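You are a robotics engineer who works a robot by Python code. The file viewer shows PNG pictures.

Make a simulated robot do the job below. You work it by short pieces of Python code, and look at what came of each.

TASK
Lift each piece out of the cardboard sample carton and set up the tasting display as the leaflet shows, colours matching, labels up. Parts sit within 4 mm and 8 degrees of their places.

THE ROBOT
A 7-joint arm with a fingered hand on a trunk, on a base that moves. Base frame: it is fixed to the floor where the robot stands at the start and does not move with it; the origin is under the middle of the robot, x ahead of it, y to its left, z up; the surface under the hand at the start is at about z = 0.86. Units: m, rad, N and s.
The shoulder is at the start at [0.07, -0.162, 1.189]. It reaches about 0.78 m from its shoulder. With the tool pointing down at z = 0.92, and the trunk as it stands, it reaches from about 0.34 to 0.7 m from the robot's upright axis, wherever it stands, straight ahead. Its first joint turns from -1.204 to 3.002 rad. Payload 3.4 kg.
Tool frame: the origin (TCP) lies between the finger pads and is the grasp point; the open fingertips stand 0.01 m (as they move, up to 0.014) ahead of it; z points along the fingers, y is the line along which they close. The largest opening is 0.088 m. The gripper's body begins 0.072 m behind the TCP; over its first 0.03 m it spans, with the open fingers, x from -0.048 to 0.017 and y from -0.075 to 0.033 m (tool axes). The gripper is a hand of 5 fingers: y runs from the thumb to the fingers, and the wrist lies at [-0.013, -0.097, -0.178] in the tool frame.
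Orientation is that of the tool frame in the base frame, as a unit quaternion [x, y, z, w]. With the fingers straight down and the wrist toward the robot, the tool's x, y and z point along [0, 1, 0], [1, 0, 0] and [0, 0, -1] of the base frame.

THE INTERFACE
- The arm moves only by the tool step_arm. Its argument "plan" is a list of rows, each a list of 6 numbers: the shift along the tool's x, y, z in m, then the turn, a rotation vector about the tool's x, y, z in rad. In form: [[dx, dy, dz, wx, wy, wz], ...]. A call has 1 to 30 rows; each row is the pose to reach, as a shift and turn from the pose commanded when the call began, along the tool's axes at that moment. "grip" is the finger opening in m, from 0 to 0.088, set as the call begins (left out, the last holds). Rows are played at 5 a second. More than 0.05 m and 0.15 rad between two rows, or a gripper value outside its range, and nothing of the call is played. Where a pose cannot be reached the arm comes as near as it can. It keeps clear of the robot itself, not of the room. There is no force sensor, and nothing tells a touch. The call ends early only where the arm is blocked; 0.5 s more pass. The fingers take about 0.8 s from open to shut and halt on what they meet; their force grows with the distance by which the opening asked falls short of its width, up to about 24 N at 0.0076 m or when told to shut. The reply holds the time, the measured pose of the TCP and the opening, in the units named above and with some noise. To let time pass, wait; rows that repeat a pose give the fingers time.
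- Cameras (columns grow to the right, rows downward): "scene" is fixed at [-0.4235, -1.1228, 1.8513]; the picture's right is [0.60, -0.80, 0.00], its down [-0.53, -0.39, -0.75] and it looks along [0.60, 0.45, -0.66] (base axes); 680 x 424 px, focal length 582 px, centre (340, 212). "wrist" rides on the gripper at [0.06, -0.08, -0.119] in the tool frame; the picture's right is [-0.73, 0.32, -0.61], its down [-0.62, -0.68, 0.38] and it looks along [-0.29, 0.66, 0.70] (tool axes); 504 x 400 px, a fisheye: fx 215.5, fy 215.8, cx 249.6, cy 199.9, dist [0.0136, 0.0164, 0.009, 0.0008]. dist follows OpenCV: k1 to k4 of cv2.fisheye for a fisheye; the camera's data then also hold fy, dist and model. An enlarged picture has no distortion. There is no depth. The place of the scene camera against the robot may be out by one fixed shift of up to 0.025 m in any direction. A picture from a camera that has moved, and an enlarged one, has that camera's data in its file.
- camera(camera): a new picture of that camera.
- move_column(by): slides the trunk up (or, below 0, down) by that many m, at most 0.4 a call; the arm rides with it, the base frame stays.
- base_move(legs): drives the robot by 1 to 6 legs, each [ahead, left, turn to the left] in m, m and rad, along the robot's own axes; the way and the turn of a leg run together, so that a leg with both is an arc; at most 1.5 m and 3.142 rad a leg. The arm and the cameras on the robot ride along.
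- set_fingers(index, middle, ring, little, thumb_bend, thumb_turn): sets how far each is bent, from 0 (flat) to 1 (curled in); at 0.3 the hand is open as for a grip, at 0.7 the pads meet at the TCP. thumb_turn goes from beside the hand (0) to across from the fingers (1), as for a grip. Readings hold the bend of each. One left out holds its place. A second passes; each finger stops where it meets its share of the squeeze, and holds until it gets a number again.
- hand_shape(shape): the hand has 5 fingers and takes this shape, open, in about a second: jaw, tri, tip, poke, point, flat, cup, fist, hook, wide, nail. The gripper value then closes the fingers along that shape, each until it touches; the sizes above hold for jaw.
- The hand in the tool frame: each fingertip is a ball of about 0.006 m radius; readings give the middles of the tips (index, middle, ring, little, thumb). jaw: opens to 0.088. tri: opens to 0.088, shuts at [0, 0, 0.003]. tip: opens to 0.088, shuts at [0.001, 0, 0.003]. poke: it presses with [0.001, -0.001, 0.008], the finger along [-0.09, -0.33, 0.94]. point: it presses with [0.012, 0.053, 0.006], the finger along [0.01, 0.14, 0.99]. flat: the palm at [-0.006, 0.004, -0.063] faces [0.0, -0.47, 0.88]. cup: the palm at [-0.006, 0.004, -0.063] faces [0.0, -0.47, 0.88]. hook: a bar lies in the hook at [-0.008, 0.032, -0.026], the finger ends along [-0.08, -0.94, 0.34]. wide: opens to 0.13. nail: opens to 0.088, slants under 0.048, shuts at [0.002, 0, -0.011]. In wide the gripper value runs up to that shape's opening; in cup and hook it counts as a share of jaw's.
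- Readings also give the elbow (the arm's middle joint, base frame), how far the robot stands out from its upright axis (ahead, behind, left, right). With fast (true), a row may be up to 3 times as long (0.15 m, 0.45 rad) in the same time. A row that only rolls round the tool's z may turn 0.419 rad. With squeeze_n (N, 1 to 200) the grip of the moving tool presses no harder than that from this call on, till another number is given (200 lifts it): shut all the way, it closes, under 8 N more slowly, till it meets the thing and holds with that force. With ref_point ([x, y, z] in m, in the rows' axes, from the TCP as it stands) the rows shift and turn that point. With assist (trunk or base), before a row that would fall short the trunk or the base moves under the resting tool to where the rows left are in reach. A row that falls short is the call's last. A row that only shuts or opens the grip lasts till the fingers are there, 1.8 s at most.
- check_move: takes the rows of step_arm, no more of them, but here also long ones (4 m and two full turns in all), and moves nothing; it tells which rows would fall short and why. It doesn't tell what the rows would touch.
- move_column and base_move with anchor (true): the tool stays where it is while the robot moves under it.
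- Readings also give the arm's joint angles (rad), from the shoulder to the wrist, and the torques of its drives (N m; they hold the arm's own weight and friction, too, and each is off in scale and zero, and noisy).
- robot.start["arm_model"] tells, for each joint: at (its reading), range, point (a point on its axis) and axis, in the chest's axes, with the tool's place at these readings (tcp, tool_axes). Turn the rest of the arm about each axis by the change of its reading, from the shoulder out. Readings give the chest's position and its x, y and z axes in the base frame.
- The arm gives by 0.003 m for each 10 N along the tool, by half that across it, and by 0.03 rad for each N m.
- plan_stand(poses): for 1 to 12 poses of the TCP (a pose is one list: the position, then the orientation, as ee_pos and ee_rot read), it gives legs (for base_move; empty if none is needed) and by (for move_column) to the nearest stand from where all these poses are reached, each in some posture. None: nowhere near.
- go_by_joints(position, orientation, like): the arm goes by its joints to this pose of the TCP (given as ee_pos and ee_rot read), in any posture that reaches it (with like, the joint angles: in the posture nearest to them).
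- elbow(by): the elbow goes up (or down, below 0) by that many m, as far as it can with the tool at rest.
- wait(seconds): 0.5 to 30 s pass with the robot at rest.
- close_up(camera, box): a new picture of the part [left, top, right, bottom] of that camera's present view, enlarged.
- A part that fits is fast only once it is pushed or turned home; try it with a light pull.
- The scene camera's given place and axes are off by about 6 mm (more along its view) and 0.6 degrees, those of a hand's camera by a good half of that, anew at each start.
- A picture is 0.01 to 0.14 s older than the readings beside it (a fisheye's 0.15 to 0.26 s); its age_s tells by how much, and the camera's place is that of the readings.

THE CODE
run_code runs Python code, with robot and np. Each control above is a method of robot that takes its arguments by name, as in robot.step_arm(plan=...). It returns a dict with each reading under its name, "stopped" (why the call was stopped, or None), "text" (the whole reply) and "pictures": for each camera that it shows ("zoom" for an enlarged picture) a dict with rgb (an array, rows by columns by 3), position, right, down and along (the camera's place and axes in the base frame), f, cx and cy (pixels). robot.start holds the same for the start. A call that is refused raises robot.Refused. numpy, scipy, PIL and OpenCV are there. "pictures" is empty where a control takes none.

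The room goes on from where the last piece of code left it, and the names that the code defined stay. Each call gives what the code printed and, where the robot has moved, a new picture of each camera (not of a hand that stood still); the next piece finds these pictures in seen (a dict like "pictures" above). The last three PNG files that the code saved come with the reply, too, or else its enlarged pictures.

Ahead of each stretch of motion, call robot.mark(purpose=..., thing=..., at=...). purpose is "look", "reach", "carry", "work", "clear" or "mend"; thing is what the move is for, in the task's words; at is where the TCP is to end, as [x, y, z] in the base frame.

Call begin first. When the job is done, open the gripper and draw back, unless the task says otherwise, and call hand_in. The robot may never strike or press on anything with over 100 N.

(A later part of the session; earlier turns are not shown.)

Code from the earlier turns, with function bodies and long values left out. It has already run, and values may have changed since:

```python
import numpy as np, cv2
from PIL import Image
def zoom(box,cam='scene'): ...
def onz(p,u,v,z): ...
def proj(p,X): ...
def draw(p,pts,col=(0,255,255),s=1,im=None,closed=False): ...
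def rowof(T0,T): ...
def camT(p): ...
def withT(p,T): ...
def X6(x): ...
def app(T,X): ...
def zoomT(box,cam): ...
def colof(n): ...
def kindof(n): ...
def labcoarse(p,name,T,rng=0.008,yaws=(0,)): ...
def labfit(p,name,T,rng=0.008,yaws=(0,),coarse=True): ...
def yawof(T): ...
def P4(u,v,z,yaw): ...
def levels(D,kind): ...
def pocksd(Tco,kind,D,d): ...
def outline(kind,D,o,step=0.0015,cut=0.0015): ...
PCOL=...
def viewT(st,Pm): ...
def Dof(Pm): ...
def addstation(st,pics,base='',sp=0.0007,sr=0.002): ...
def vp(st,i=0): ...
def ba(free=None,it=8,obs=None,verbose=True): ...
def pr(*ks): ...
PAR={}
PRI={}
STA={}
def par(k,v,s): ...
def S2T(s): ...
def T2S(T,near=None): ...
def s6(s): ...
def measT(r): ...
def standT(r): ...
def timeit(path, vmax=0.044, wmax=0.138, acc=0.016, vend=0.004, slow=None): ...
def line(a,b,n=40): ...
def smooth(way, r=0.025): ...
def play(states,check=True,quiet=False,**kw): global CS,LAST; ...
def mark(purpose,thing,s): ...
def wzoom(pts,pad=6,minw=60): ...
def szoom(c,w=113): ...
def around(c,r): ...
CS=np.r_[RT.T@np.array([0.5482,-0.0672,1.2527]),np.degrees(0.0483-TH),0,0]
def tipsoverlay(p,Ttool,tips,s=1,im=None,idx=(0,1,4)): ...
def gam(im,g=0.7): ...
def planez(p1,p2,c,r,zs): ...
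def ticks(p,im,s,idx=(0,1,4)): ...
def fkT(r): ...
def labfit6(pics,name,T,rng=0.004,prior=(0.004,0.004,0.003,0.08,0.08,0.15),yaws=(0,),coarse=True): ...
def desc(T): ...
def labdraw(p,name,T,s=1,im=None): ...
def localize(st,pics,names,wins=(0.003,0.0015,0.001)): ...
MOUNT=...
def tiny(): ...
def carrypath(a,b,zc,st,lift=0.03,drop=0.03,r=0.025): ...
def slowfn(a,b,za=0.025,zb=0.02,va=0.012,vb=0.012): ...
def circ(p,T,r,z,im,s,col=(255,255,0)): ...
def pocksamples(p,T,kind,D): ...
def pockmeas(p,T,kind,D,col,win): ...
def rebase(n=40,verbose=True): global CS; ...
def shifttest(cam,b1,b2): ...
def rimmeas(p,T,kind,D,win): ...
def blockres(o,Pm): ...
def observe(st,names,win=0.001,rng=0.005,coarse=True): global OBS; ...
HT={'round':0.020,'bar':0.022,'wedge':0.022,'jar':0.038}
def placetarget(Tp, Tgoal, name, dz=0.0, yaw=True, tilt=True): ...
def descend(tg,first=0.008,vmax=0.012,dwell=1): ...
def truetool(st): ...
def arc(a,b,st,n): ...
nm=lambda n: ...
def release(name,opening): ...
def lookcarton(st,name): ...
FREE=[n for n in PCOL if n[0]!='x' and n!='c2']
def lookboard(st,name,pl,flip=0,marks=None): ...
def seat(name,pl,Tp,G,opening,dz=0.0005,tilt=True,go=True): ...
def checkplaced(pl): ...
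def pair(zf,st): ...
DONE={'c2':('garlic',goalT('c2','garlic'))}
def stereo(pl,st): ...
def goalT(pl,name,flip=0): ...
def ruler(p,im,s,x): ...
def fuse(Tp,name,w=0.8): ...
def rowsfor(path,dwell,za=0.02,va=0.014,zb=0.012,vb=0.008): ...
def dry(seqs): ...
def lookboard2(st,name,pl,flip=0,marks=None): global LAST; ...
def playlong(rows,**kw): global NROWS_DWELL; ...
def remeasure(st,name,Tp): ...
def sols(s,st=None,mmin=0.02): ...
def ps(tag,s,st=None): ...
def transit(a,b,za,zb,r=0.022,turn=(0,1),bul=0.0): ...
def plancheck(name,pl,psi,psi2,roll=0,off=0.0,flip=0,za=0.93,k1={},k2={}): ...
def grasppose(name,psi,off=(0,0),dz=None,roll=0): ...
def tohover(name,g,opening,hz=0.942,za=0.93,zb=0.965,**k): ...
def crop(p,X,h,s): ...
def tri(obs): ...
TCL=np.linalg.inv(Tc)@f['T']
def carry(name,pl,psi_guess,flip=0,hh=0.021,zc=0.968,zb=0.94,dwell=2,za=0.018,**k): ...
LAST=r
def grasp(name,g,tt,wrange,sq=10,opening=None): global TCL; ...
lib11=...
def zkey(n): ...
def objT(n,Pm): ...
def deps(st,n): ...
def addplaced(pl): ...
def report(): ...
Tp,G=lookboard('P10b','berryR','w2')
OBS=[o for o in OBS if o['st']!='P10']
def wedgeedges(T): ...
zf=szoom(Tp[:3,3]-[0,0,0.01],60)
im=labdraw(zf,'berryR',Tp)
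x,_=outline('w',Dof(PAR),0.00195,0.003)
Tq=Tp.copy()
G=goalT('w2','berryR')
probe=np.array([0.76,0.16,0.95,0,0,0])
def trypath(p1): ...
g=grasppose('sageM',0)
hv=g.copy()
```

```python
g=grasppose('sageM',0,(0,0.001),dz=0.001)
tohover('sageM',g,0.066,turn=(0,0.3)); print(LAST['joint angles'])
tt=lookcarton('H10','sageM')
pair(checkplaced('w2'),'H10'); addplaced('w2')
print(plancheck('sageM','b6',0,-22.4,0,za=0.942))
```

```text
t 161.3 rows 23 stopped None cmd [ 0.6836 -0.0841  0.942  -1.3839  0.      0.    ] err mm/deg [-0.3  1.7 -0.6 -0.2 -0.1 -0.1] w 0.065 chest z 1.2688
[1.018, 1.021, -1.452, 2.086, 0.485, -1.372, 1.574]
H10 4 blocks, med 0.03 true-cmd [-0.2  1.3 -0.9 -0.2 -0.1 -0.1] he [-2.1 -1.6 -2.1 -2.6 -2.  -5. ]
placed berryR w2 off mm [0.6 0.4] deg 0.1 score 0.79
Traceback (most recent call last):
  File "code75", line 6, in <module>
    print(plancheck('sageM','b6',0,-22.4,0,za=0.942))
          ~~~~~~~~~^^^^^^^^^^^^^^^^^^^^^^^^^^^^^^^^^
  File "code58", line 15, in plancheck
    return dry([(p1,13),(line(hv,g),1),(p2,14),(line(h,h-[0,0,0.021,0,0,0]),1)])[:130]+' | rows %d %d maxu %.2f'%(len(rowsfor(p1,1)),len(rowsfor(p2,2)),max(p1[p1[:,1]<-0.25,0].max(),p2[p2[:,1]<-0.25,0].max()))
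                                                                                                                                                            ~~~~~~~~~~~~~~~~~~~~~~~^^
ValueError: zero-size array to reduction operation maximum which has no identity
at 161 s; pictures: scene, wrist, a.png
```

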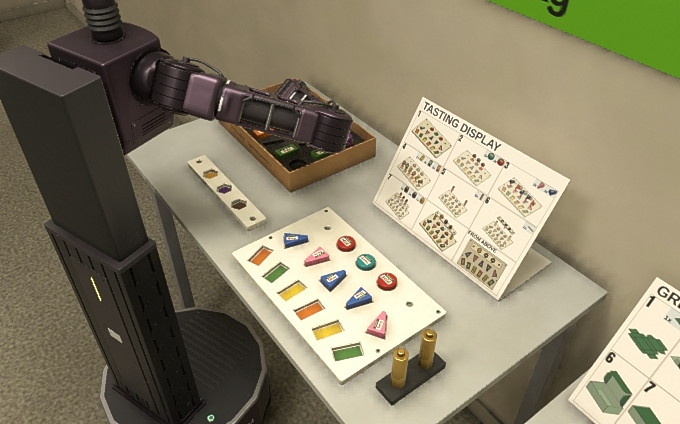

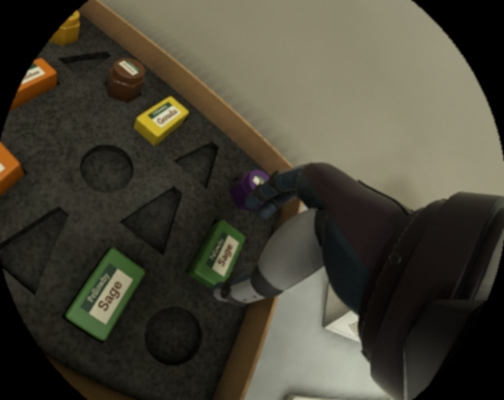

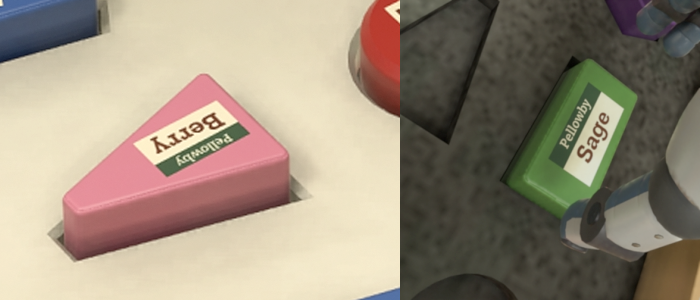

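```python
def carrycheck(name,pl,g,psi2,**k):
    G=goalT(pl,name); h=np.r_[G[:2,3],0.909,psi2,g[4],0]; p2=transit(g,h,0.968,0.94,**k)
    return dry([(line(CS,g),1),(p2,24),(line(h,h-[0,0,0.021,0,0,0]),1)])[:130]
g=grasppose('sageM',0,(0,0.001),dz=0.001)
c=carrycheck('sageM','b6',g,-22.4); print(c); assert c.startswith('every')
p,f=grasp('sageM',g,tt,(0.05,0.06))
carry('sageM','b6',-22); print(NROWS_DWELL,LAST['joint angles'])
Tp,G=lookboard2('P11','sageM','b6')
```

```text
every row is in reach
t 162.6 rows 5 stopped None cmd [ 0.6837 -0.0855  0.9044 -1.2001  0.      0.    ] err mm/deg [-1.4  1.  -0.4  0.2  0.  -0. ] w 0.065 chest z 1.2688
grip 0.0529 [[0.0068, 0.0314, 0.0027], [-0.0077, 0.0325, 0.003], [-0.0001, -0.0327, 0.0028]]
after closing pos [683.9 -85.6 903.2] yaw -1.3 tilt(u,v) [0.  0.2] score 0.83 in hand [0.7 0.  1.5]
t 169.9 rows 24 stopped None cmd [  0.3513  -0.6409   0.9084 -22.16     0.       0.    ] err mm/deg [-1.1  0.   0.5 -0.  -0.3 -0. ] w 0.0506 chest z 1.2664
2 [1.407, 2.337, -2.419, 1.314, 0.129, 0.365, 1.485]
P11 9 blocks, med 0.03 true-cmd [ 0.5  1.2  0.7  0.1 -0.2  0. ] he [-2.2 -1.6 -2.1 -2.7 -2.1 -5. ]
wrist pos [ 352.1 -638.5  905.3] yaw -21.8 tilt(u,v) [1.4 1.6] [171] 0.09 0.78 in hand [ 1.2 -0.3  3.9]
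scene pos [ 349.8 -636.8  905.3] yaw -21.8 tilt(u,v) [1.4 1.6] 0.37 0.42
goal  pos [ 351.4 -640.5  885.9] yaw -22.5 tilt(u,v) [0. 0.]
at 170 s; pictures: scene, wrist, a.png
```

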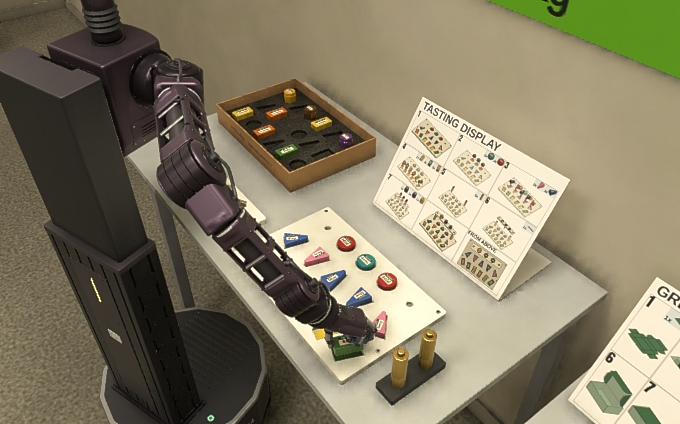

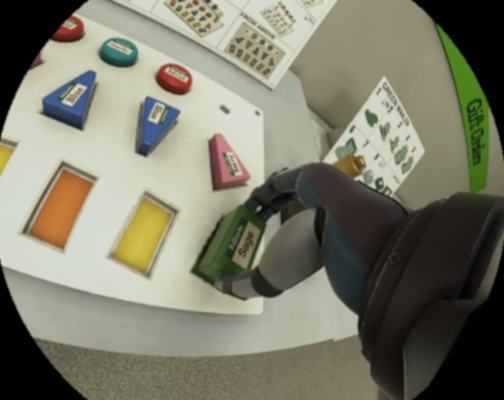

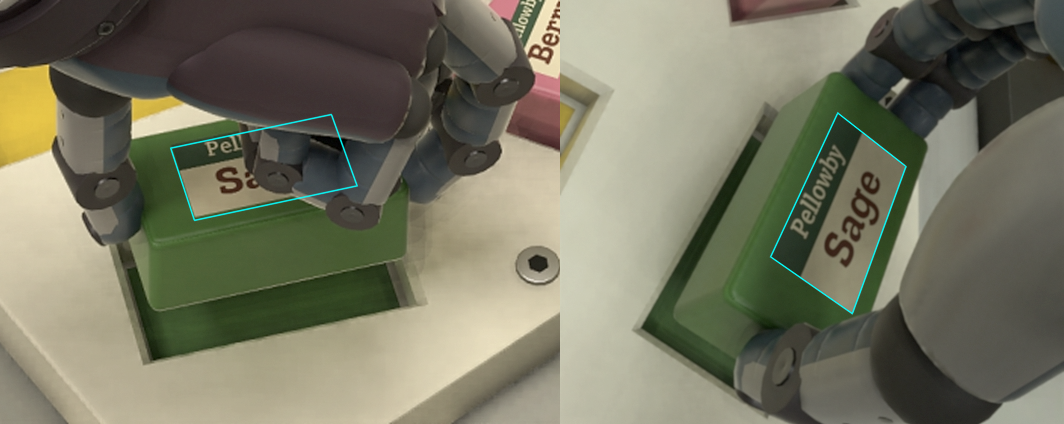

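```python
seat('sageM','b6',Tp,G,0.066,dz=0.0)
rebase()
def findpath(hv,za=0.93,zb=0.965,after=None,opts=None):
    for k in opts or [dict(),dict(turn=(0,0.6)),dict(turn=(0,0.3)),dict(turn=(0.3,1)),dict(bul=0.03),dict(turn=(0,0.5),bul=0.03)]:
        p1=transit(CS,hv,za,zb,**k); rows=rowsfor(p1,2)
        if len(rows)>30: print(k,'too long'); continue
        c=robot.check_move(plan=[rowof(S2T(CS),S2T(s)) for s in rows])['text'].split('\n')[0]
        if c.startswith('every') and after is not None: c=dry([(p1,14)]+after)
        if c.startswith('every'): return k
        print(k,c[:110])
    raise RuntimeError('no path')
def gonext(name,pl,psi,psi2,opening,st,off=(0,0),dz=0.001,roll=0,k2={}):
    g=grasppose(name,psi,off,dz=dz,roll=roll); hv=g.copy(); hv[2]=0.942
    G=goalT(pl,name); h=np.r_[G[:2,3],0.909,psi2,roll,0]; p2=transit(g,h,0.968,0.94,**k2)
    k=findpath(hv,after=[(line(hv,g),1),(p2,13),(line(h,h-[0,0,0.021,0,0,0]),1)])
    tohover(name,g,opening,**k); print(k,LAST['joint angles'])
    return lookcarton(st,name)
tt=gonext('goudaB','b5',0,-13.2,0.065,'H11',(0,0.001))
pair(checkplaced('b6'),'H11'); addplaced('b6')
```

```text
t 171.0 rows 4 stopped None cmd [  0.3506  -0.643    0.889  -22.8076   2.0289  -0.6471] err mm/deg [-0.6  0.8  0.3  0.3 -0.1  0.1] w 0.0506 chest z 1.2665
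moved in hand [ 0.2 -0.1 -0.2] z lag -0.1 tilt [-0. -0.]
released 0.0651
rebase [-0.2  0.   0.1 -0.2  0.1  0.1] rms [0.7 0.7 0.6 0.6 0.6 0.8]
t 178.4 rows 26 stopped None cmd [ 0.7681  0.0389  0.942  -1.4228  0.      0.    ] err mm/deg [-0.5 -1.1  1.1 -0.2 -0.2 -0. ] w 0.0646 chest z 1.2708
{} [1.321, 0.576, -1.712, 1.538, 0.682, -1.236, 1.587]
H11 3 blocks, med 0.01 true-cmd [-0.3 -0.4  1.  -0.  -0.2 -0.2] he [-2.3 -1.6 -2.1 -2.8 -2.  -4.8]
placed sageM b6 off mm [0.4 0.1] deg 0.2 score 0.83
at 178 s; pictures: scene, wrist, a.png
```

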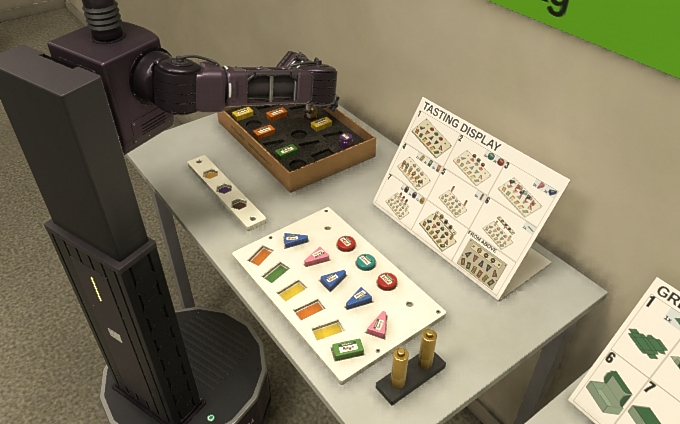

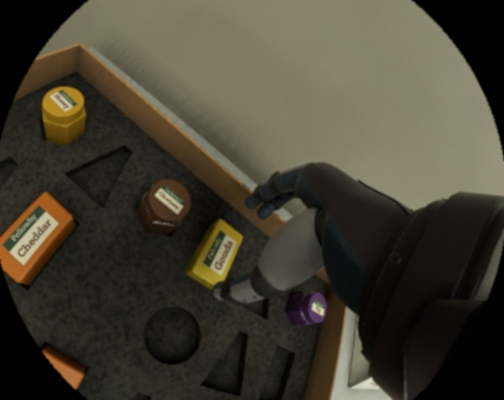

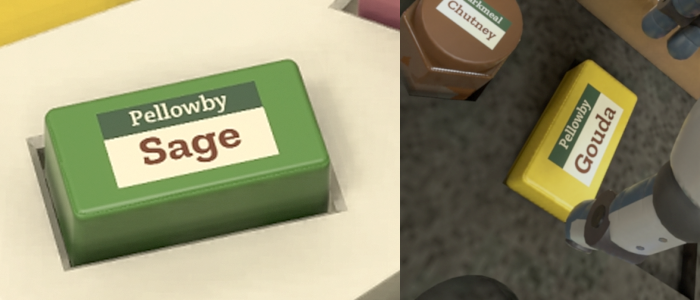

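```python
g=grasppose('goudaB',0,(-0.001,0.001),dz=0.001)
p,f=grasp('goudaB',g,tt,(0.05,0.06))
carry('goudaB','b5',-13); print(NROWS_DWELL,LAST['joint angles'])
Tp,G=lookboard2('P12','goudaB','b5')
```

```text
t 179.9 rows 5 stopped None cmd [ 0.7674  0.0391  0.9024 -1.3944  0.      0.    ] err mm/deg [-0.9 -0.4 -0.5 -0.2 -0.1 -0.2] w 0.0644 chest z 1.2708
grip 0.0534 [[0.0065, 0.0338, 0.0034], [-0.0077, 0.0342, 0.0033], [0.0003, -0.0318, 0.0028]]
after closing pos [769.2  38.4 901.5] yaw -1.3 tilt(u,v) [-0.1  0.2] score 0.79 in hand [-0.5  1.   0.9]
t 187.1 rows 26 stopped None cmd [  0.3505  -0.5731   0.9078 -13.6471   0.       0.    ] err mm/deg [ 0.4  0.1  0.7  0.2 -0.2 -0. ] w 0.053 chest z 1.2675
2 [1.321, 2.414, -2.403, 1.6, 0.304, 0.278, 1.161]
P12 8 blocks, med 0.03 true-cmd [ 0.3  0.4  1.7  0.3 -0.2  0. ] he [-2.2 -1.6 -2.2 -2.8 -2.1 -4.9]
wrist pos [ 351.6 -573.6  908.2] yaw -13.4 tilt(u,v) [0.1 0.4] [164] 0.07 0.71 in hand [-0.7  1.   1.2]
scene pos [ 349.8 -572.   908.2] yaw -13.6 tilt(u,v) [0.1 0.4] 0.36 0.42
goal  pos [ 351.4 -573.8  885.9] yaw -13.5 tilt(u,v) [0. 0.]
at 187 s; pictures: scene, wrist, a.png
```

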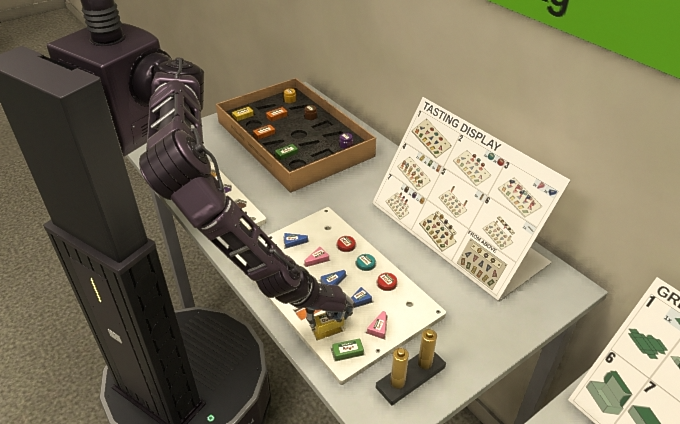

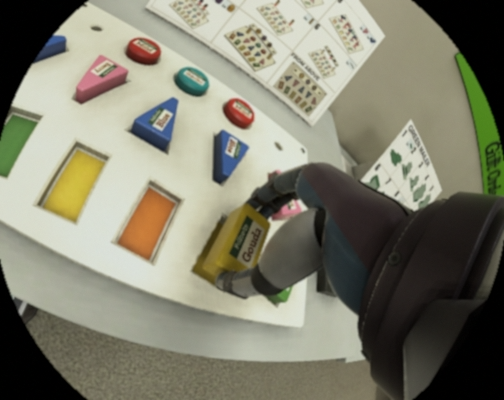

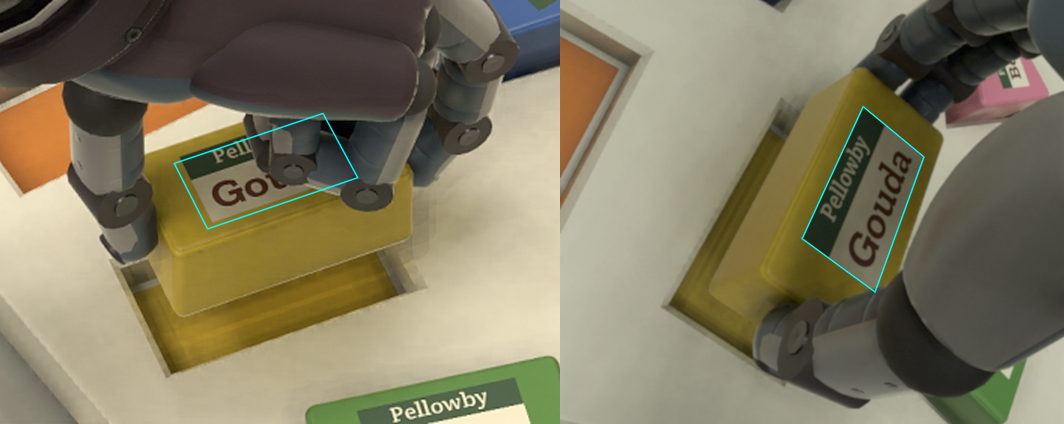

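```python
Tq=Tp.copy(); Tq[:3,3]+=[0.0009,0.0002,0.0005]
seat('goudaB','b5',Tq,G,0.066,dz=0.0)
rebase()
tt=gonext('chedM','b4',0,-4.4,0.068,'H12',(0,0.001))
pair(checkplaced('b5'),'H12'); addplaced('b5')
```

```text
t 188.1 rows 4 stopped None cmd [  0.3494  -0.5735   0.885  -13.7062   0.4454  -0.0094] err mm/deg [ 0.1 -0.3  1.3 -0.1 -0.  -0.2] w 0.0529 chest z 1.2676
moved in hand [-1.  -0.2 -0.3] z lag 0.6 tilt [-0.   0.2]
released 0.0667
rebase [-0.  -0.2  0.1 -0.7 -0.7  0. ] rms [0.7 0.7 0.7 0.6 0.6 0.8]
t 195.8 rows 28 stopped None cmd [ 0.6913  0.1652  0.942  -1.4616  0.      0.    ] err mm/deg [ 1.   1.1 -0.   0.   0.1 -0.1] w 0.0711 chest z 1.2677
{} [1.546, 0.143, -2.079, 1.463, 0.916, -1.232, 1.977]
H12 3 blocks, med 0.03 true-cmd [1.3 0.4 0.2 0.1 0.2 0.1] he [-2.1 -1.6 -2.2 -2.8 -2.1 -4.8]
placed goudaB b5 off mm [0.7 0.7] deg -0.2 score 0.78
at 196 s; pictures: scene, wrist, a.png
```

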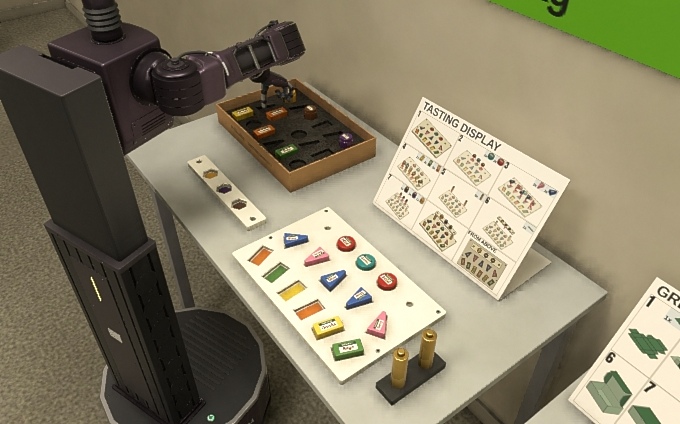

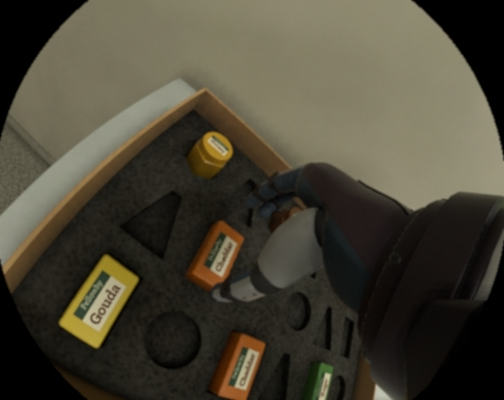

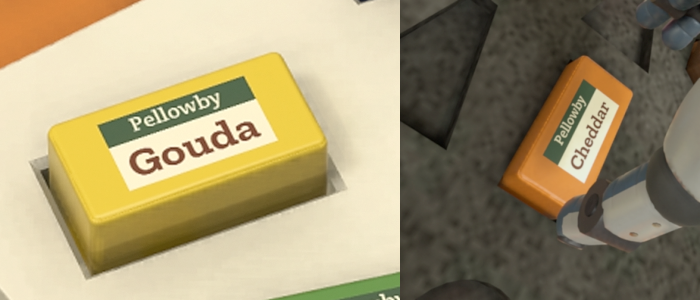

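```python
g=grasppose('chedM',0,(-0.0005,0.001),dz=0.001)
p,f=grasp('chedM',g,tt,(0.05,0.06))
carry('chedM','b4',-4); print(NROWS_DWELL,LAST['joint angles'])
Tp,G=lookboard2('P13','chedM','b4')
```

```text
t 197.1 rows 5 stopped None cmd [ 0.6896  0.1649  0.9034 -1.5165  0.      0.    ] err mm/deg [-0.5  0.8 -1.   0.1  0.1 -0.1] w 0.0711 chest z 1.2677
grip 0.0554 [[0.0062, 0.0359, 0.0031], [-0.0072, 0.0339, 0.003], [0.0, -0.0312, 0.003]]
after closing pos [689.6 165.6 902.4] yaw -1.5 tilt(u,v) [-0.2  0.3] score 0.85 in hand [0.  1.5 1.2]
t 205.4 rows 27 stopped None cmd [ 0.3497 -0.5069  0.9082 -4.2616  0.      0.    ] err mm/deg [-0.5  0.7  0.1  0.1  0.1 -0.2] w 0.0536 chest z 1.2695
2 [1.274, 2.457, -2.428, 1.819, 0.504, 0.236, 0.796]
P13 11 blocks, med 0.03 true-cmd [ 0.6 -0.4  0.4  0.2  0.2 -0.1] he [-2.1 -1.6 -2.2 -2.8 -2.1 -4.7]
wrist pos [ 351.7 -507.4  907.4] yaw -4.2 tilt(u,v) [-0.1  0.2] [171] 0.05 0.78 in hand [-0.   1.4  1.2]
scene pos [ 352.2 -506.7  907.4] yaw -4.2 tilt(u,v) [-0.1  0.2] 0.46 0.61
goal  pos [ 351.3 -507.   886. ] yaw -4.5 tilt(u,v) [0. 0.]
at 205 s; pictures: scene, wrist, a.png
```

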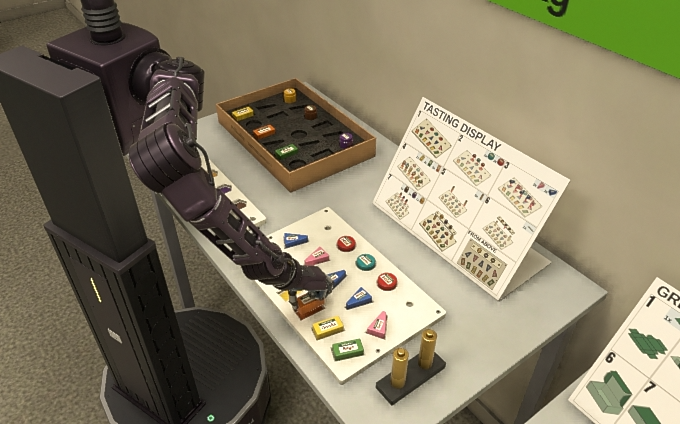

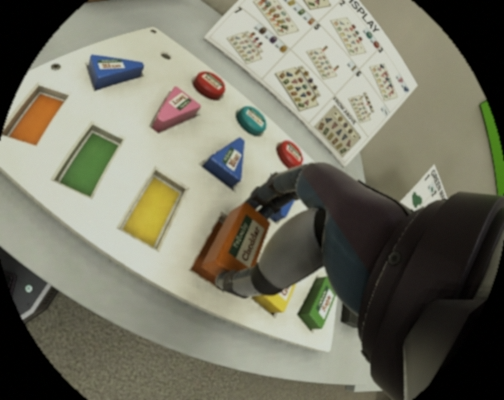

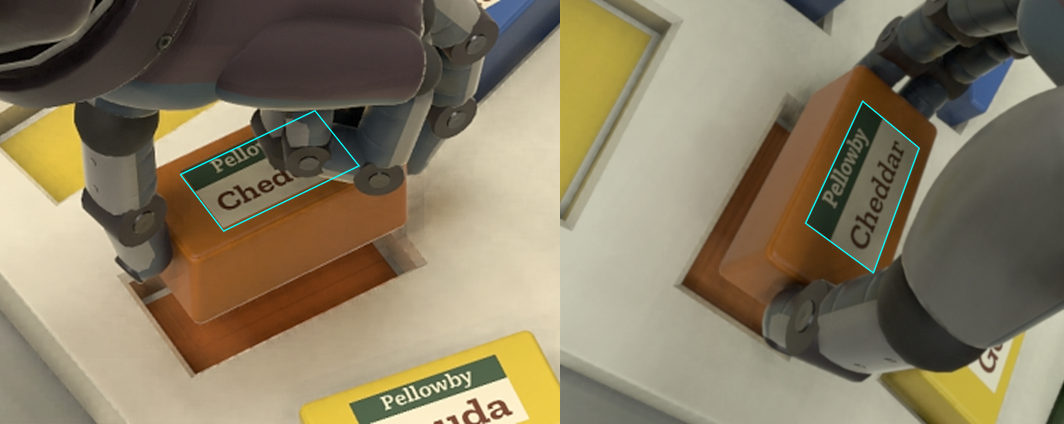

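```python
seat('chedM','b4',Tp,G,0.066,dz=0.0)
rebase()
tt=gonext('goudaF','b3',90,94.5,0.040,'H13',(-0.001,-0.0015))
pair(checkplaced('b4'),'H13'); addplaced('b4'); print(LAST['fingertips'],desc(objT('goudaF',PAR)))
```

```text
t 206.3 rows 4 stopped None cmd [ 0.3493 -0.5065  0.8868 -4.558   0.2262  0.0776] err mm/deg [ 0.5  0.1  0.2  0.  -0.1 -0.1] w 0.0537 chest z 1.2695
moved in hand [-0.2 -0.2  0. ] z lag 0.1 tilt [-0.3  0.1]
released 0.0681
rebase [ 0.1  0.   0.1 -0.2 -0.1  0.3] rms [0.7 0.7 0.7 0.6 0.6 0.7]
t 213.8 rows 27 stopped None cmd [ 0.6081  0.2267  0.942  88.5226  0.      0.    ] err mm/deg [ 1.5  0.6  0.4 -0.1  0.4 -0.2] w 0.0544 chest z 1.2685
{} [1.216, 0.304, -1.56, 1.463, 1.267, -0.796, -0.031]
Traceback (most recent call last):
  File "code81", line 4, in <module>
    tt=gonext('goudaF','b3',90,94.5,0.040,'H13',(-0.001,-0.0015))
  File "code77", line 18, in gonext
    return lookcarton(st,name)
ValueError: need at least one array to concatenate
at 214 s; pictures: scene, wrist, 827_zoom.png, 835_zoom.png
```

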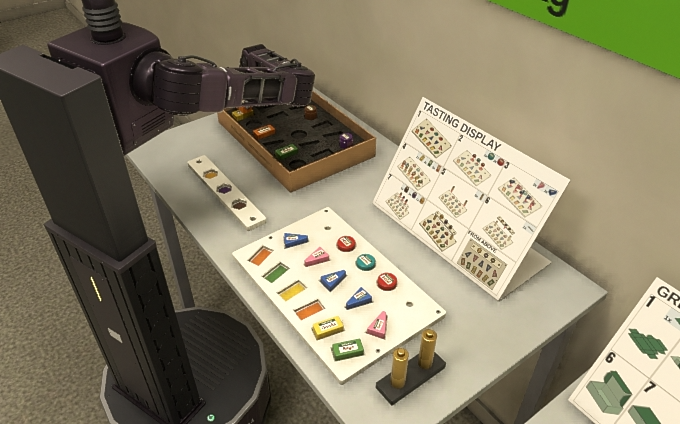

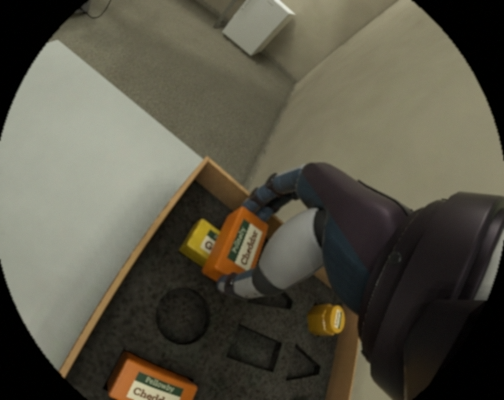

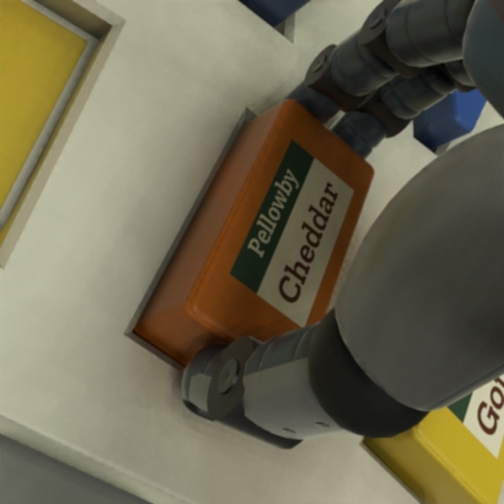

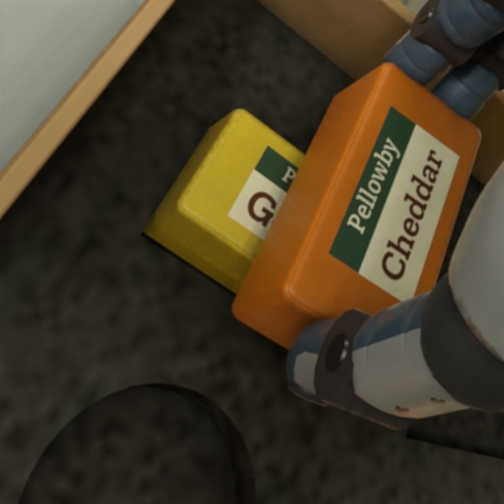

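```python
del STA['H13']; PAR.pop('st_H13'); PRI.pop('st_H13')
p=wzoom(around(measT(LAST)[:3,3],0.04)); Tc=camT(p)@X6(PAR['he']); p=withT(p,Tc); f=labfit6([p],'chedM',Tc@TCL,0.007,yaws=(-6,-3,0,3,6)); TCL=np.linalg.inv(Tc)@f['T']
print(desc(f['T']),f['score'],'in hand',np.round((np.linalg.inv(measT(LAST))@f['T'])[:3,3]*1000,1),LAST['fingertips'])
assert f['score']>0.65
Tl=S2T(CS)@MOUNT@X6(PAR['he'])@TCL
h=placetarget(Tl,goalT('b4','chedM'),'chedM',dz=0.021,tilt=False); h[3]=-4+(h[3]+4+180)%360-180; h[4:]=0
e=h.copy(); e[2]-=0.021
k=findpath(h,0.972,0.94,after=[(line(h,e),1)])
mark('mend',nm('chedM'),e)
r=playlong(rowsfor(transit(CS,h,0.972,0.94,**k),2,za=0.01),grip=0.0); print(k,NROWS_DWELL,r['joint angles'])
Tp,G=lookboard2('P14','chedM','b4')
```

```text
pos [610.9 225.5 937.5] yaw 90.2 tilt(u,v) [-1.6 -0.1] 0.7705279 in hand [-1.4 -1.7  4.9] [[0.008, 0.0323, 0.0041], [-0.0055, 0.0324, 0.0031], [-0.0212, -0.004, -0.0555], [-0.0307, -0.005, -0.0587], [-0.0011, -0.0347, 0.0033]]
t 220.1 rows 26 stopped None cmd [ 0.3517 -0.5046  0.9117 -6.3566  0.      0.    ] err mm/deg [ 0.6  0.5 -0.1 -0.  -0.1  0.1] w 0.0531 chest z 1.2696
{} 2 [1.276, 2.468, -2.416, 1.854, 0.588, 0.183, 0.737]
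P14 8 blocks, med 0.02 true-cmd [ 1.8  0.2  1.   0.1 -0.1  0.1] he [-2.  -1.7 -2.2 -3.  -2.1 -4.6]
wrist pos [ 353.  -506.5  907.6] yaw -6.4 tilt(u,v) [-0.4  0.2] [168] 0.05 0.79 in hand [-2.1 -0.3  5. ]
scene pos [ 353.  -505.8  907.6] yaw -6.8 tilt(u,v) [-0.4  0.2] 0.65 0.68
goal  pos [ 351.2 -507.   886. ] yaw -4.5 tilt(u,v) [0. 0.]
fused [-0.1  0.3  0.2]
at 220 s; pictures: scene, wrist, a.png
```

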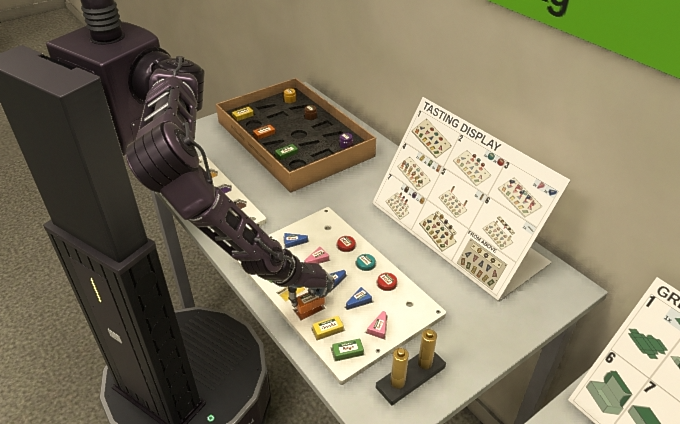

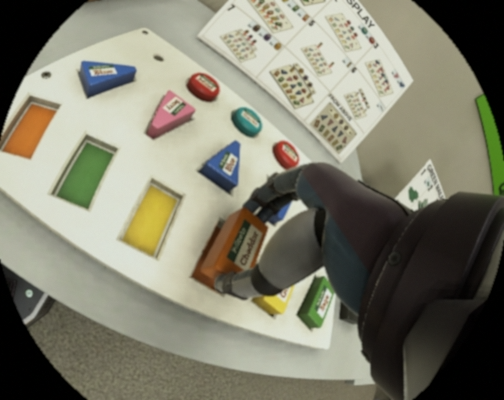

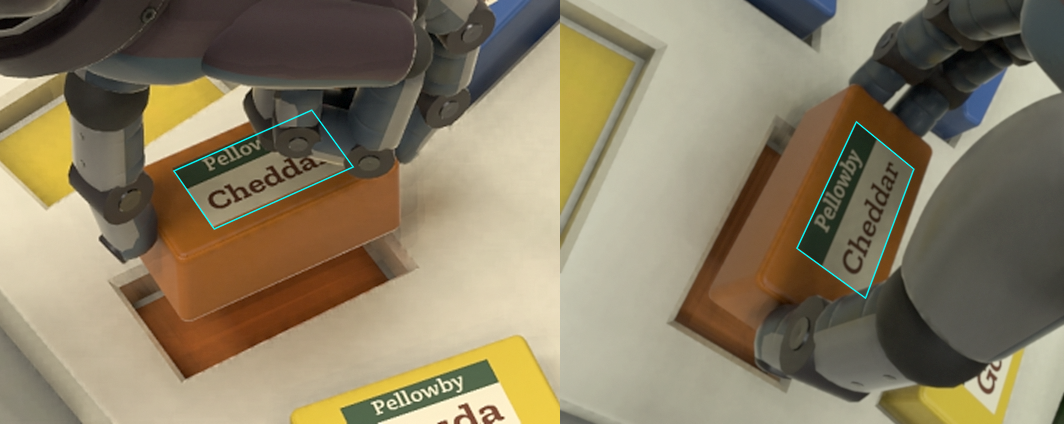

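```python
def tohover(name,g,opening,hz=0.942,za=0.93,zb=0.965,**k):
    h=g.copy(); h[2]=hz; mark('reach',nm(name),g)
    kw=dict(grip=opening) if opening is not None and opening>LAST['gripper_width']+0.004 else {}
    return playlong(rowsfor(transit(CS,h,za,zb,**k),2),**kw)
seat('chedM','b4',Tp,G,0.066,dz=0.0)
rebase()
tt=gonext('goudaF','b3',90,94.5,None,'H13',(-0.001,-0.0015))
pair(checkplaced('b4'),'H13'); addplaced('b4'); print(LAST['fingertips'],desc(objT('goudaF',PAR)))
```

```text
t 221.0 rows 4 stopped None cmd [ 0.35   -0.5055  0.8899 -4.4492  0.116   0.4016] err mm/deg [-0.9  0.2  0.7 -0.4  0.1 -0. ] w 0.0531 chest z 1.2696
moved in hand [ 0.  -0.7  0. ] z lag 0.8 tilt [ 0.1 -0.4]
released 0.0669
rebase [-0.1  0.1  0.1  0.   0.1 -0.2] rms [0.7 0.7 0.6 0.6 0.7 0.8]
t 228.8 rows 27 stopped None cmd [ 0.6082  0.2268  0.942  88.5111  0.      0.    ] err mm/deg [-0.2  1.4 -0.9 -0.4  0.2  0. ] w 0.0668 chest z 1.27
{} [1.234, 0.298, -1.593, 1.459, 1.274, -0.771, -0.014]
H13 1 blocks, med 0.02 true-cmd [-0.3  0.6  0.6 -0.2  0.3 -0. ] he [-2.1 -1.8 -2.2 -3.1 -2.  -4.5]
placed chedM b4 off mm [-0.2  0.5] deg 0.4 score 0.85
[[0.0068, 0.0394, 0.0031], [-0.0069, 0.0384, 0.0031], [-0.0212, -0.0058, -0.046], [-0.0302, -0.0079, -0.0525], [0.0002, -0.0404, 0.0036]] pos [609.4 228.4 902.6] yaw -1.5 tilt(u,v) [0. 0.]
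at 229 s; pictures: scene, wrist, a.png
```

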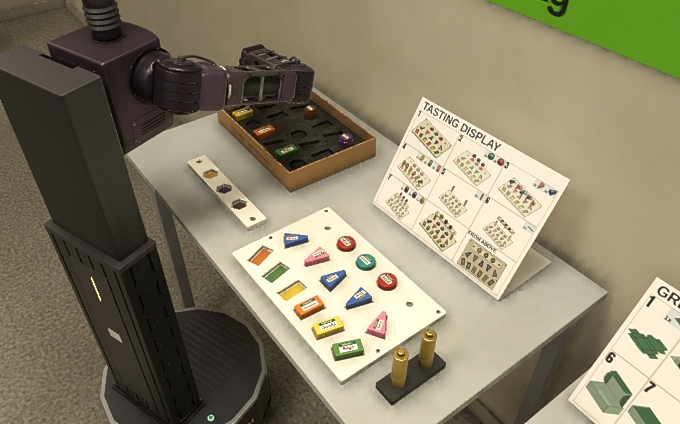

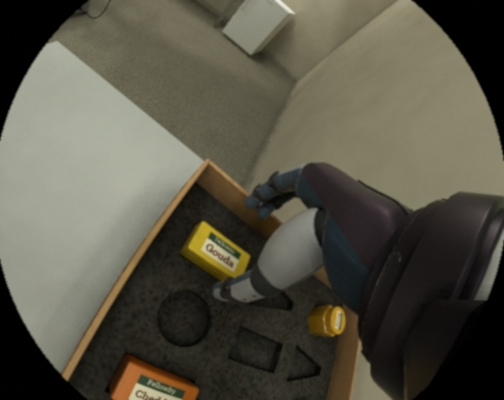

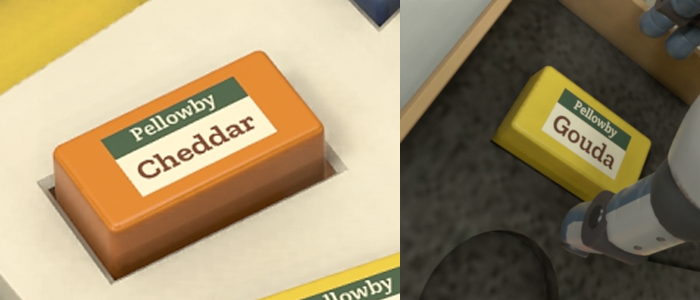

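```python
g=grasppose('goudaF',90,(-0.001,-0.0015),dz=0.001)
p,f=grasp('goudaF',g,tt,(0.022,0.034),opening=0.040)
carry('goudaF','b3',94.5); print(NROWS_DWELL,LAST['joint angles'])
Tp,G=lookboard2('P15','goudaF','b3')
```

```text
t 231.4 rows 7 stopped None cmd [ 0.6086  0.2264  0.903  88.7197  0.      0.    ] err mm/deg [-0.4  1.  -0.8  0.   0.4 -0.2] w 0.04 chest z 1.27
grip 0.027 [[0.0069, 0.0174, 0.0028], [-0.0065, 0.0182, 0.0021], [0.0, -0.0207, 0.0022]]
after closing pos [609.2 224.3 902.6] yaw -2.2 tilt(u,v) [-1.1  0.7] score 0.55 in hand [-0.1 -2.   0.1]
t 238.7 rows 25 stopped None cmd [ 0.3503 -0.4379  0.907  95.4423  0.      0.    ] err mm/deg [-0.3  0.2 -0.1  0.1  0.1 -0.2] w 0.0002 chest z 1.2698
Traceback (most recent call last):
  File "code84", line 4, in <module>
    carry('goudaF','b3',94.5); print(NROWS_DWELL,LAST['joint angles'])
    ~~~~~^^^^^^^^^^^^^^^^^^^^
  File "code68", line 8, in carry
    if r['gripper_width']<0.012: raise RuntimeError('hand empty')
                                 ^^^^^^^^^^^^^^^^^^^^^^^^^^^^^^^^
RuntimeError: hand empty
at 239 s; pictures: scene, wrist, 880_zoom.png
```

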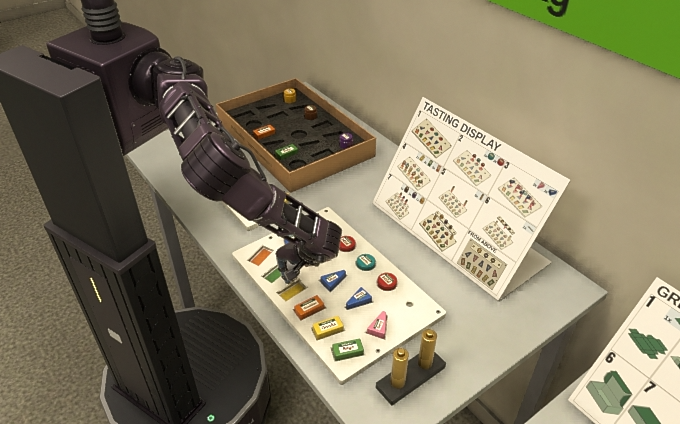

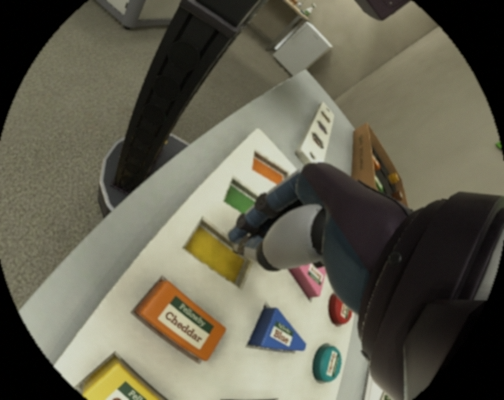

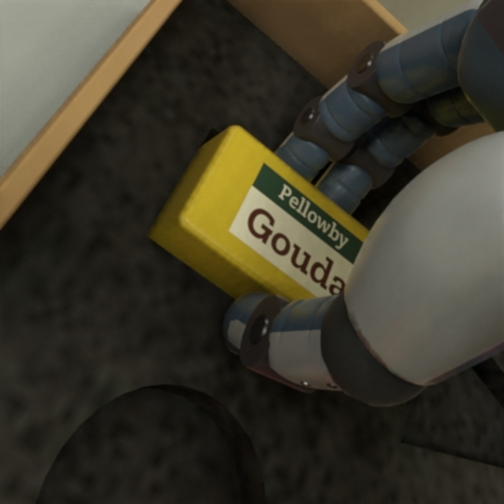

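```python
a=zoom([120,70,400,245]); b=zoom([60,230,340,404]); c=zoom([280,60,420,230],'wrist'); d=zoom([60,40,320,300],'wrist')
Image.fromarray(gam(np.hstack([a['rgb'],b['rgb']]),0.75)).save('a.png')
Image.fromarray(gam(np.hstack([c['rgb'],d['rgb']]),0.7)).save('b.png')
```

```text
at 239 s; pictures: a.png, b.png
```

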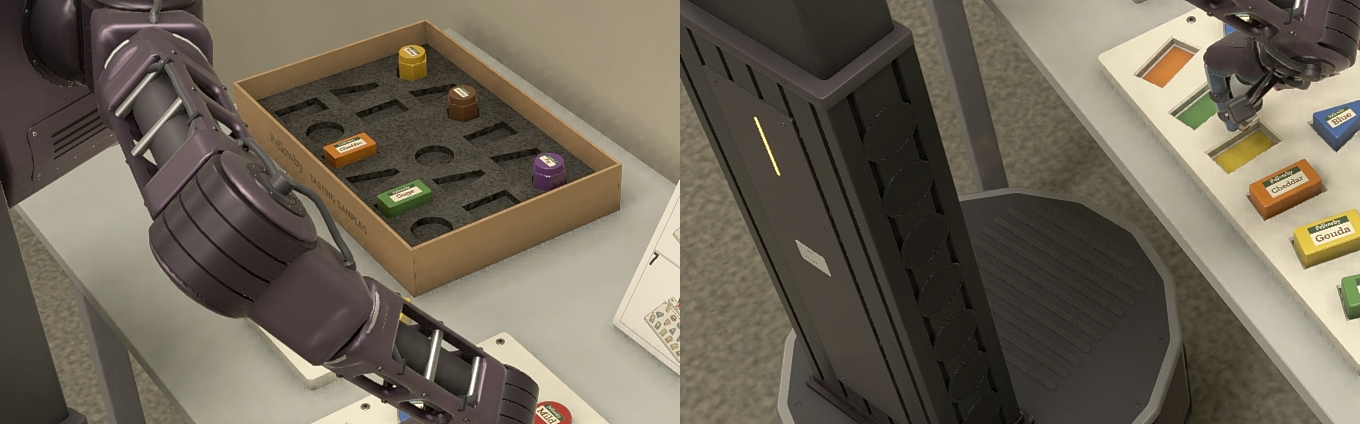

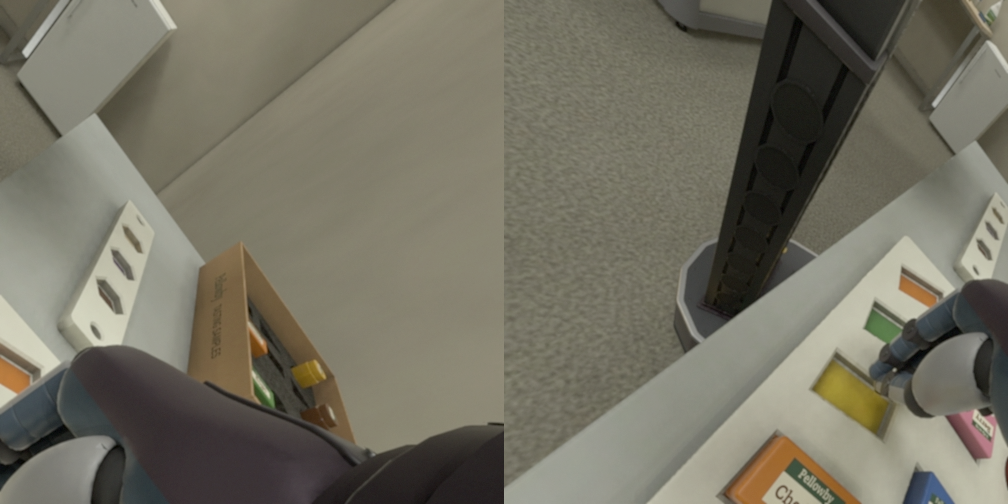

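```python
z=withT(zoomT([250,175,330,225],'scene'),viewT('S0',PAR)); print(onz(z,320,190,0.87))
Image.fromarray(gam(z['rgb'],0.7)).save('a.png'); print(LAST['joint angles'],LAST['fingertips'])
```

```text
[ 0.51586333 -0.1654944   0.87      ]
[1.377, 2.22, -2.276, 1.691, 2.307, -1.077, -2.374] [[0.0081, 0.0018, 0.0027], [-0.0082, 0.0007, 0.0028], [-0.0214, -0.0047, -0.0549], [-0.0314, -0.0046, -0.059], [0.0006, -0.0016, 0.002]]
at 239 s; pictures: a.png
```

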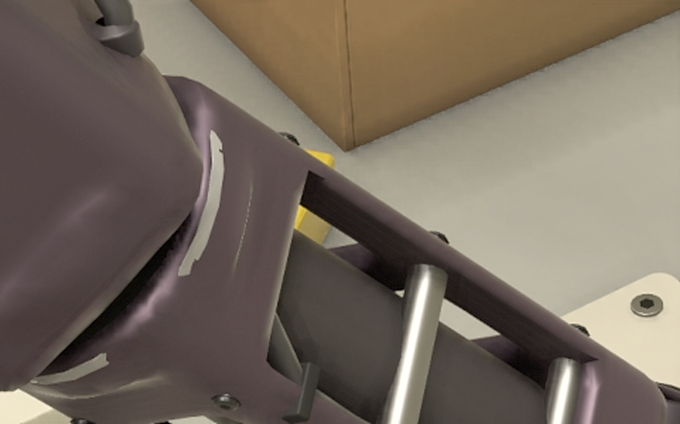

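```python
hv=np.array([0.50,-0.175,0.955,90,0,0]); k=findpath(hv,0.94,0.955)
mark('mend',nm('goudaF'),[0.50,-0.165,0.88])
r=playlong(rowsfor(transit(CS,hv,0.94,0.955,**k),2,za=0),grip=0.066); print(r['joint angles'])
p=wzoom(around([0.50,-0.16,0.87],0.06)); z=szoom([0.50,-0.16,0.87],90)
Image.fromarray(gam(np.hstack([z['rgb'],p['rgb'][40:464]]),0.8)).save('a.png')
```

```text
t 241.8 rows 13 stopped None cmd [ 0.5   -0.175  0.955 90.     0.     0.   ] err mm/deg [-0.6  0.6  0.5  0.1  0.1  0. ] w 0.0668 chest z 1.2706
[1.061, 1.681, -1.712, 2.314, 1.7, -0.557, -0.894]
at 242 s; pictures: scene, wrist, a.png
```

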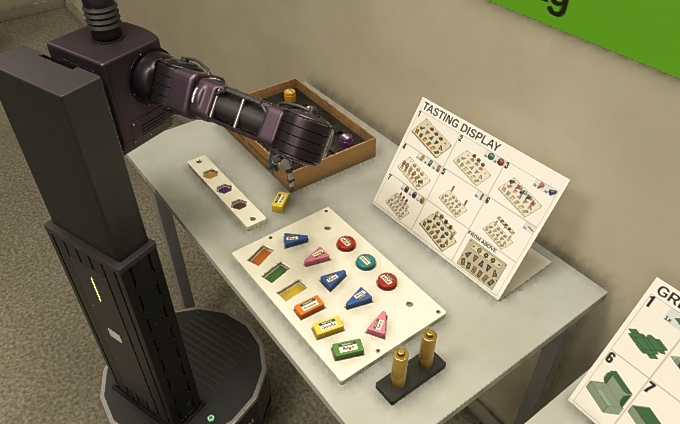

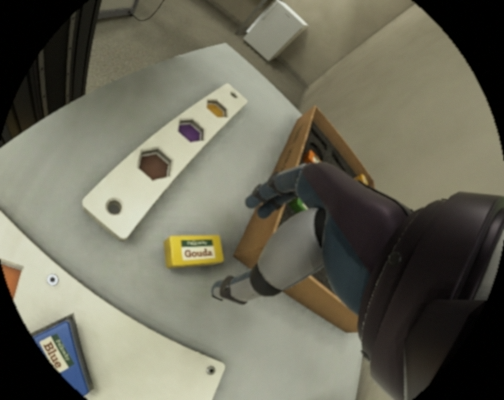

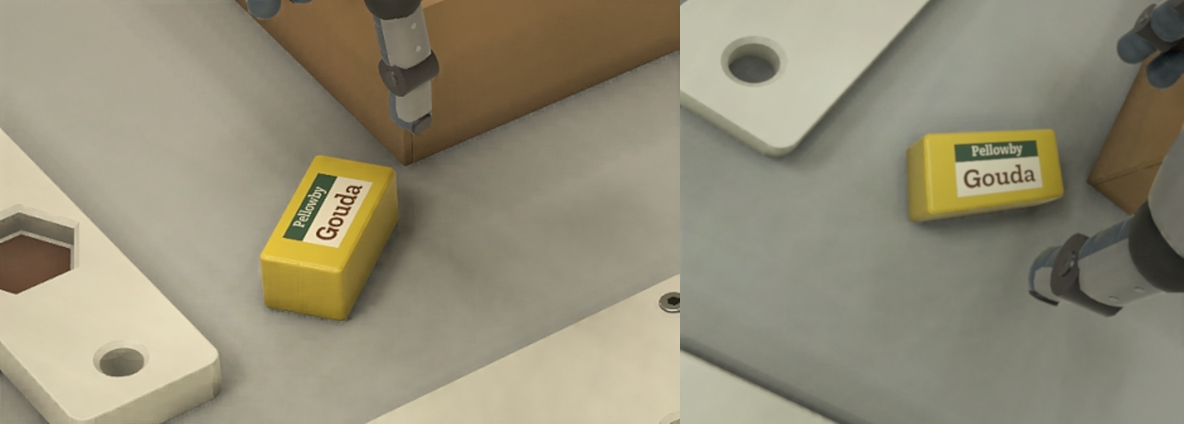

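```python
pics=[p]+[wzoom(around(objT(n,PAR)[:3,3],0.025),pad=0) for n in ('x1','x2','x3','blueF@')]
addstation('M1',pics,sp=0.0015)
for win in (0.003,0.0015,0.001):
    observe('M1',['x1','x2','x3','blueF@'],win); ba(free=['st_M1'],it=3,obs=[o for o in OBS if o['st']=='M1'],verbose=win==0.001)
ba(it=2,verbose=False); pr('shelf')
c=onz(z,327,210,0.880); s_,T0=labcoarse(z,'goudaF',P4(c[0],c[1],0.880,0),0.006,yaws=range(-90,91,4)); print(s_,desc(T0))
f=labfit6([vp('M1'),withT(z,viewT('S0',PAR))],'goudaF',T0,0.005,yaws=(-3,0,3)); print(desc(f['T']),f['n'],f['med']); TG=f['T']
tt=T2S(truetool('M1'),CS[3]); print(np.round(tt-CS,4))
yw=yawof(TG)
for dpsi in (0,90,180):
    g=np.r_[TG[:2,3],TG[2,3]-0.003,yw+dpsi,0,0]; G=goalT('b3','goudaF'); h=np.r_[G[:2,3],0.906,4.5+dpsi,0,0]
    hv=g.copy(); hv[2]=0.935; p1=smooth([CS,hv,g],0.015); p2=transit(g,h,0.93,0.925)
    print(dpsi,dry([(p1,10),(p2,16),(line(h,h-[0,0,0.021,0,0,0]),1)])[:140])
tiny()
```

```text
M1 11 med 0.16 mm [-1.1 -0.6 -0.1  1.1 -3.9 -1.7]
shelf [401.32 -35.13 871.86  -1.46] +- [0.39 0.39 1.84 0.86]
0.7576693 pos [ 491.9 -169.1  880. ] yaw 38.0 tilt(u,v) [0. 0.]
pos [ 492.2 -168.8  879.7] yaw 38.2 tilt(u,v) [-0.1  0.2] [171, 171] 0.12695779151535497
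[ 0.0003  0.0003  0.0008  0.1861 -0.0664 -0.0609]
0 would fall short: row 8, 12, 13, 14, 15, 16 (row 8: joint 4 at its end (1 is at the shoulder); short by 0.004 m and 0.14 rad; another postur
90 every row is in reach
180 would fall short: row 17, 18, 19, 20, 21, 22, 23, 24, 25, 26, 27 (row 17: joint 3, 6 at its end (1 is at the shoulder); short by 0.02 m and
at 242 s; pictures: scene, wrist, t.png
```

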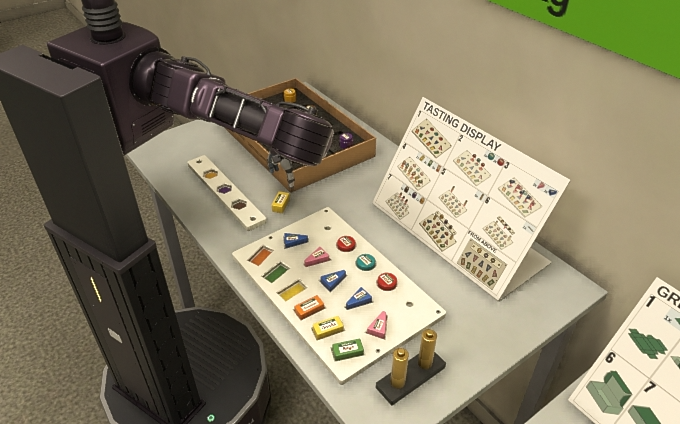

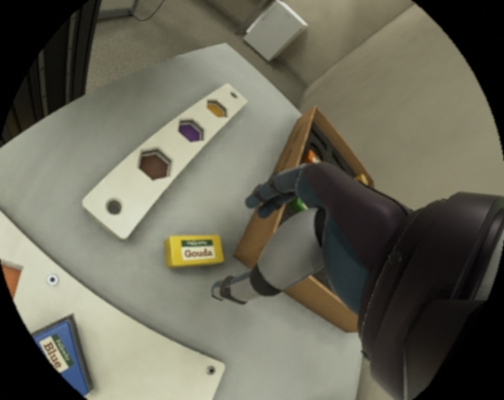

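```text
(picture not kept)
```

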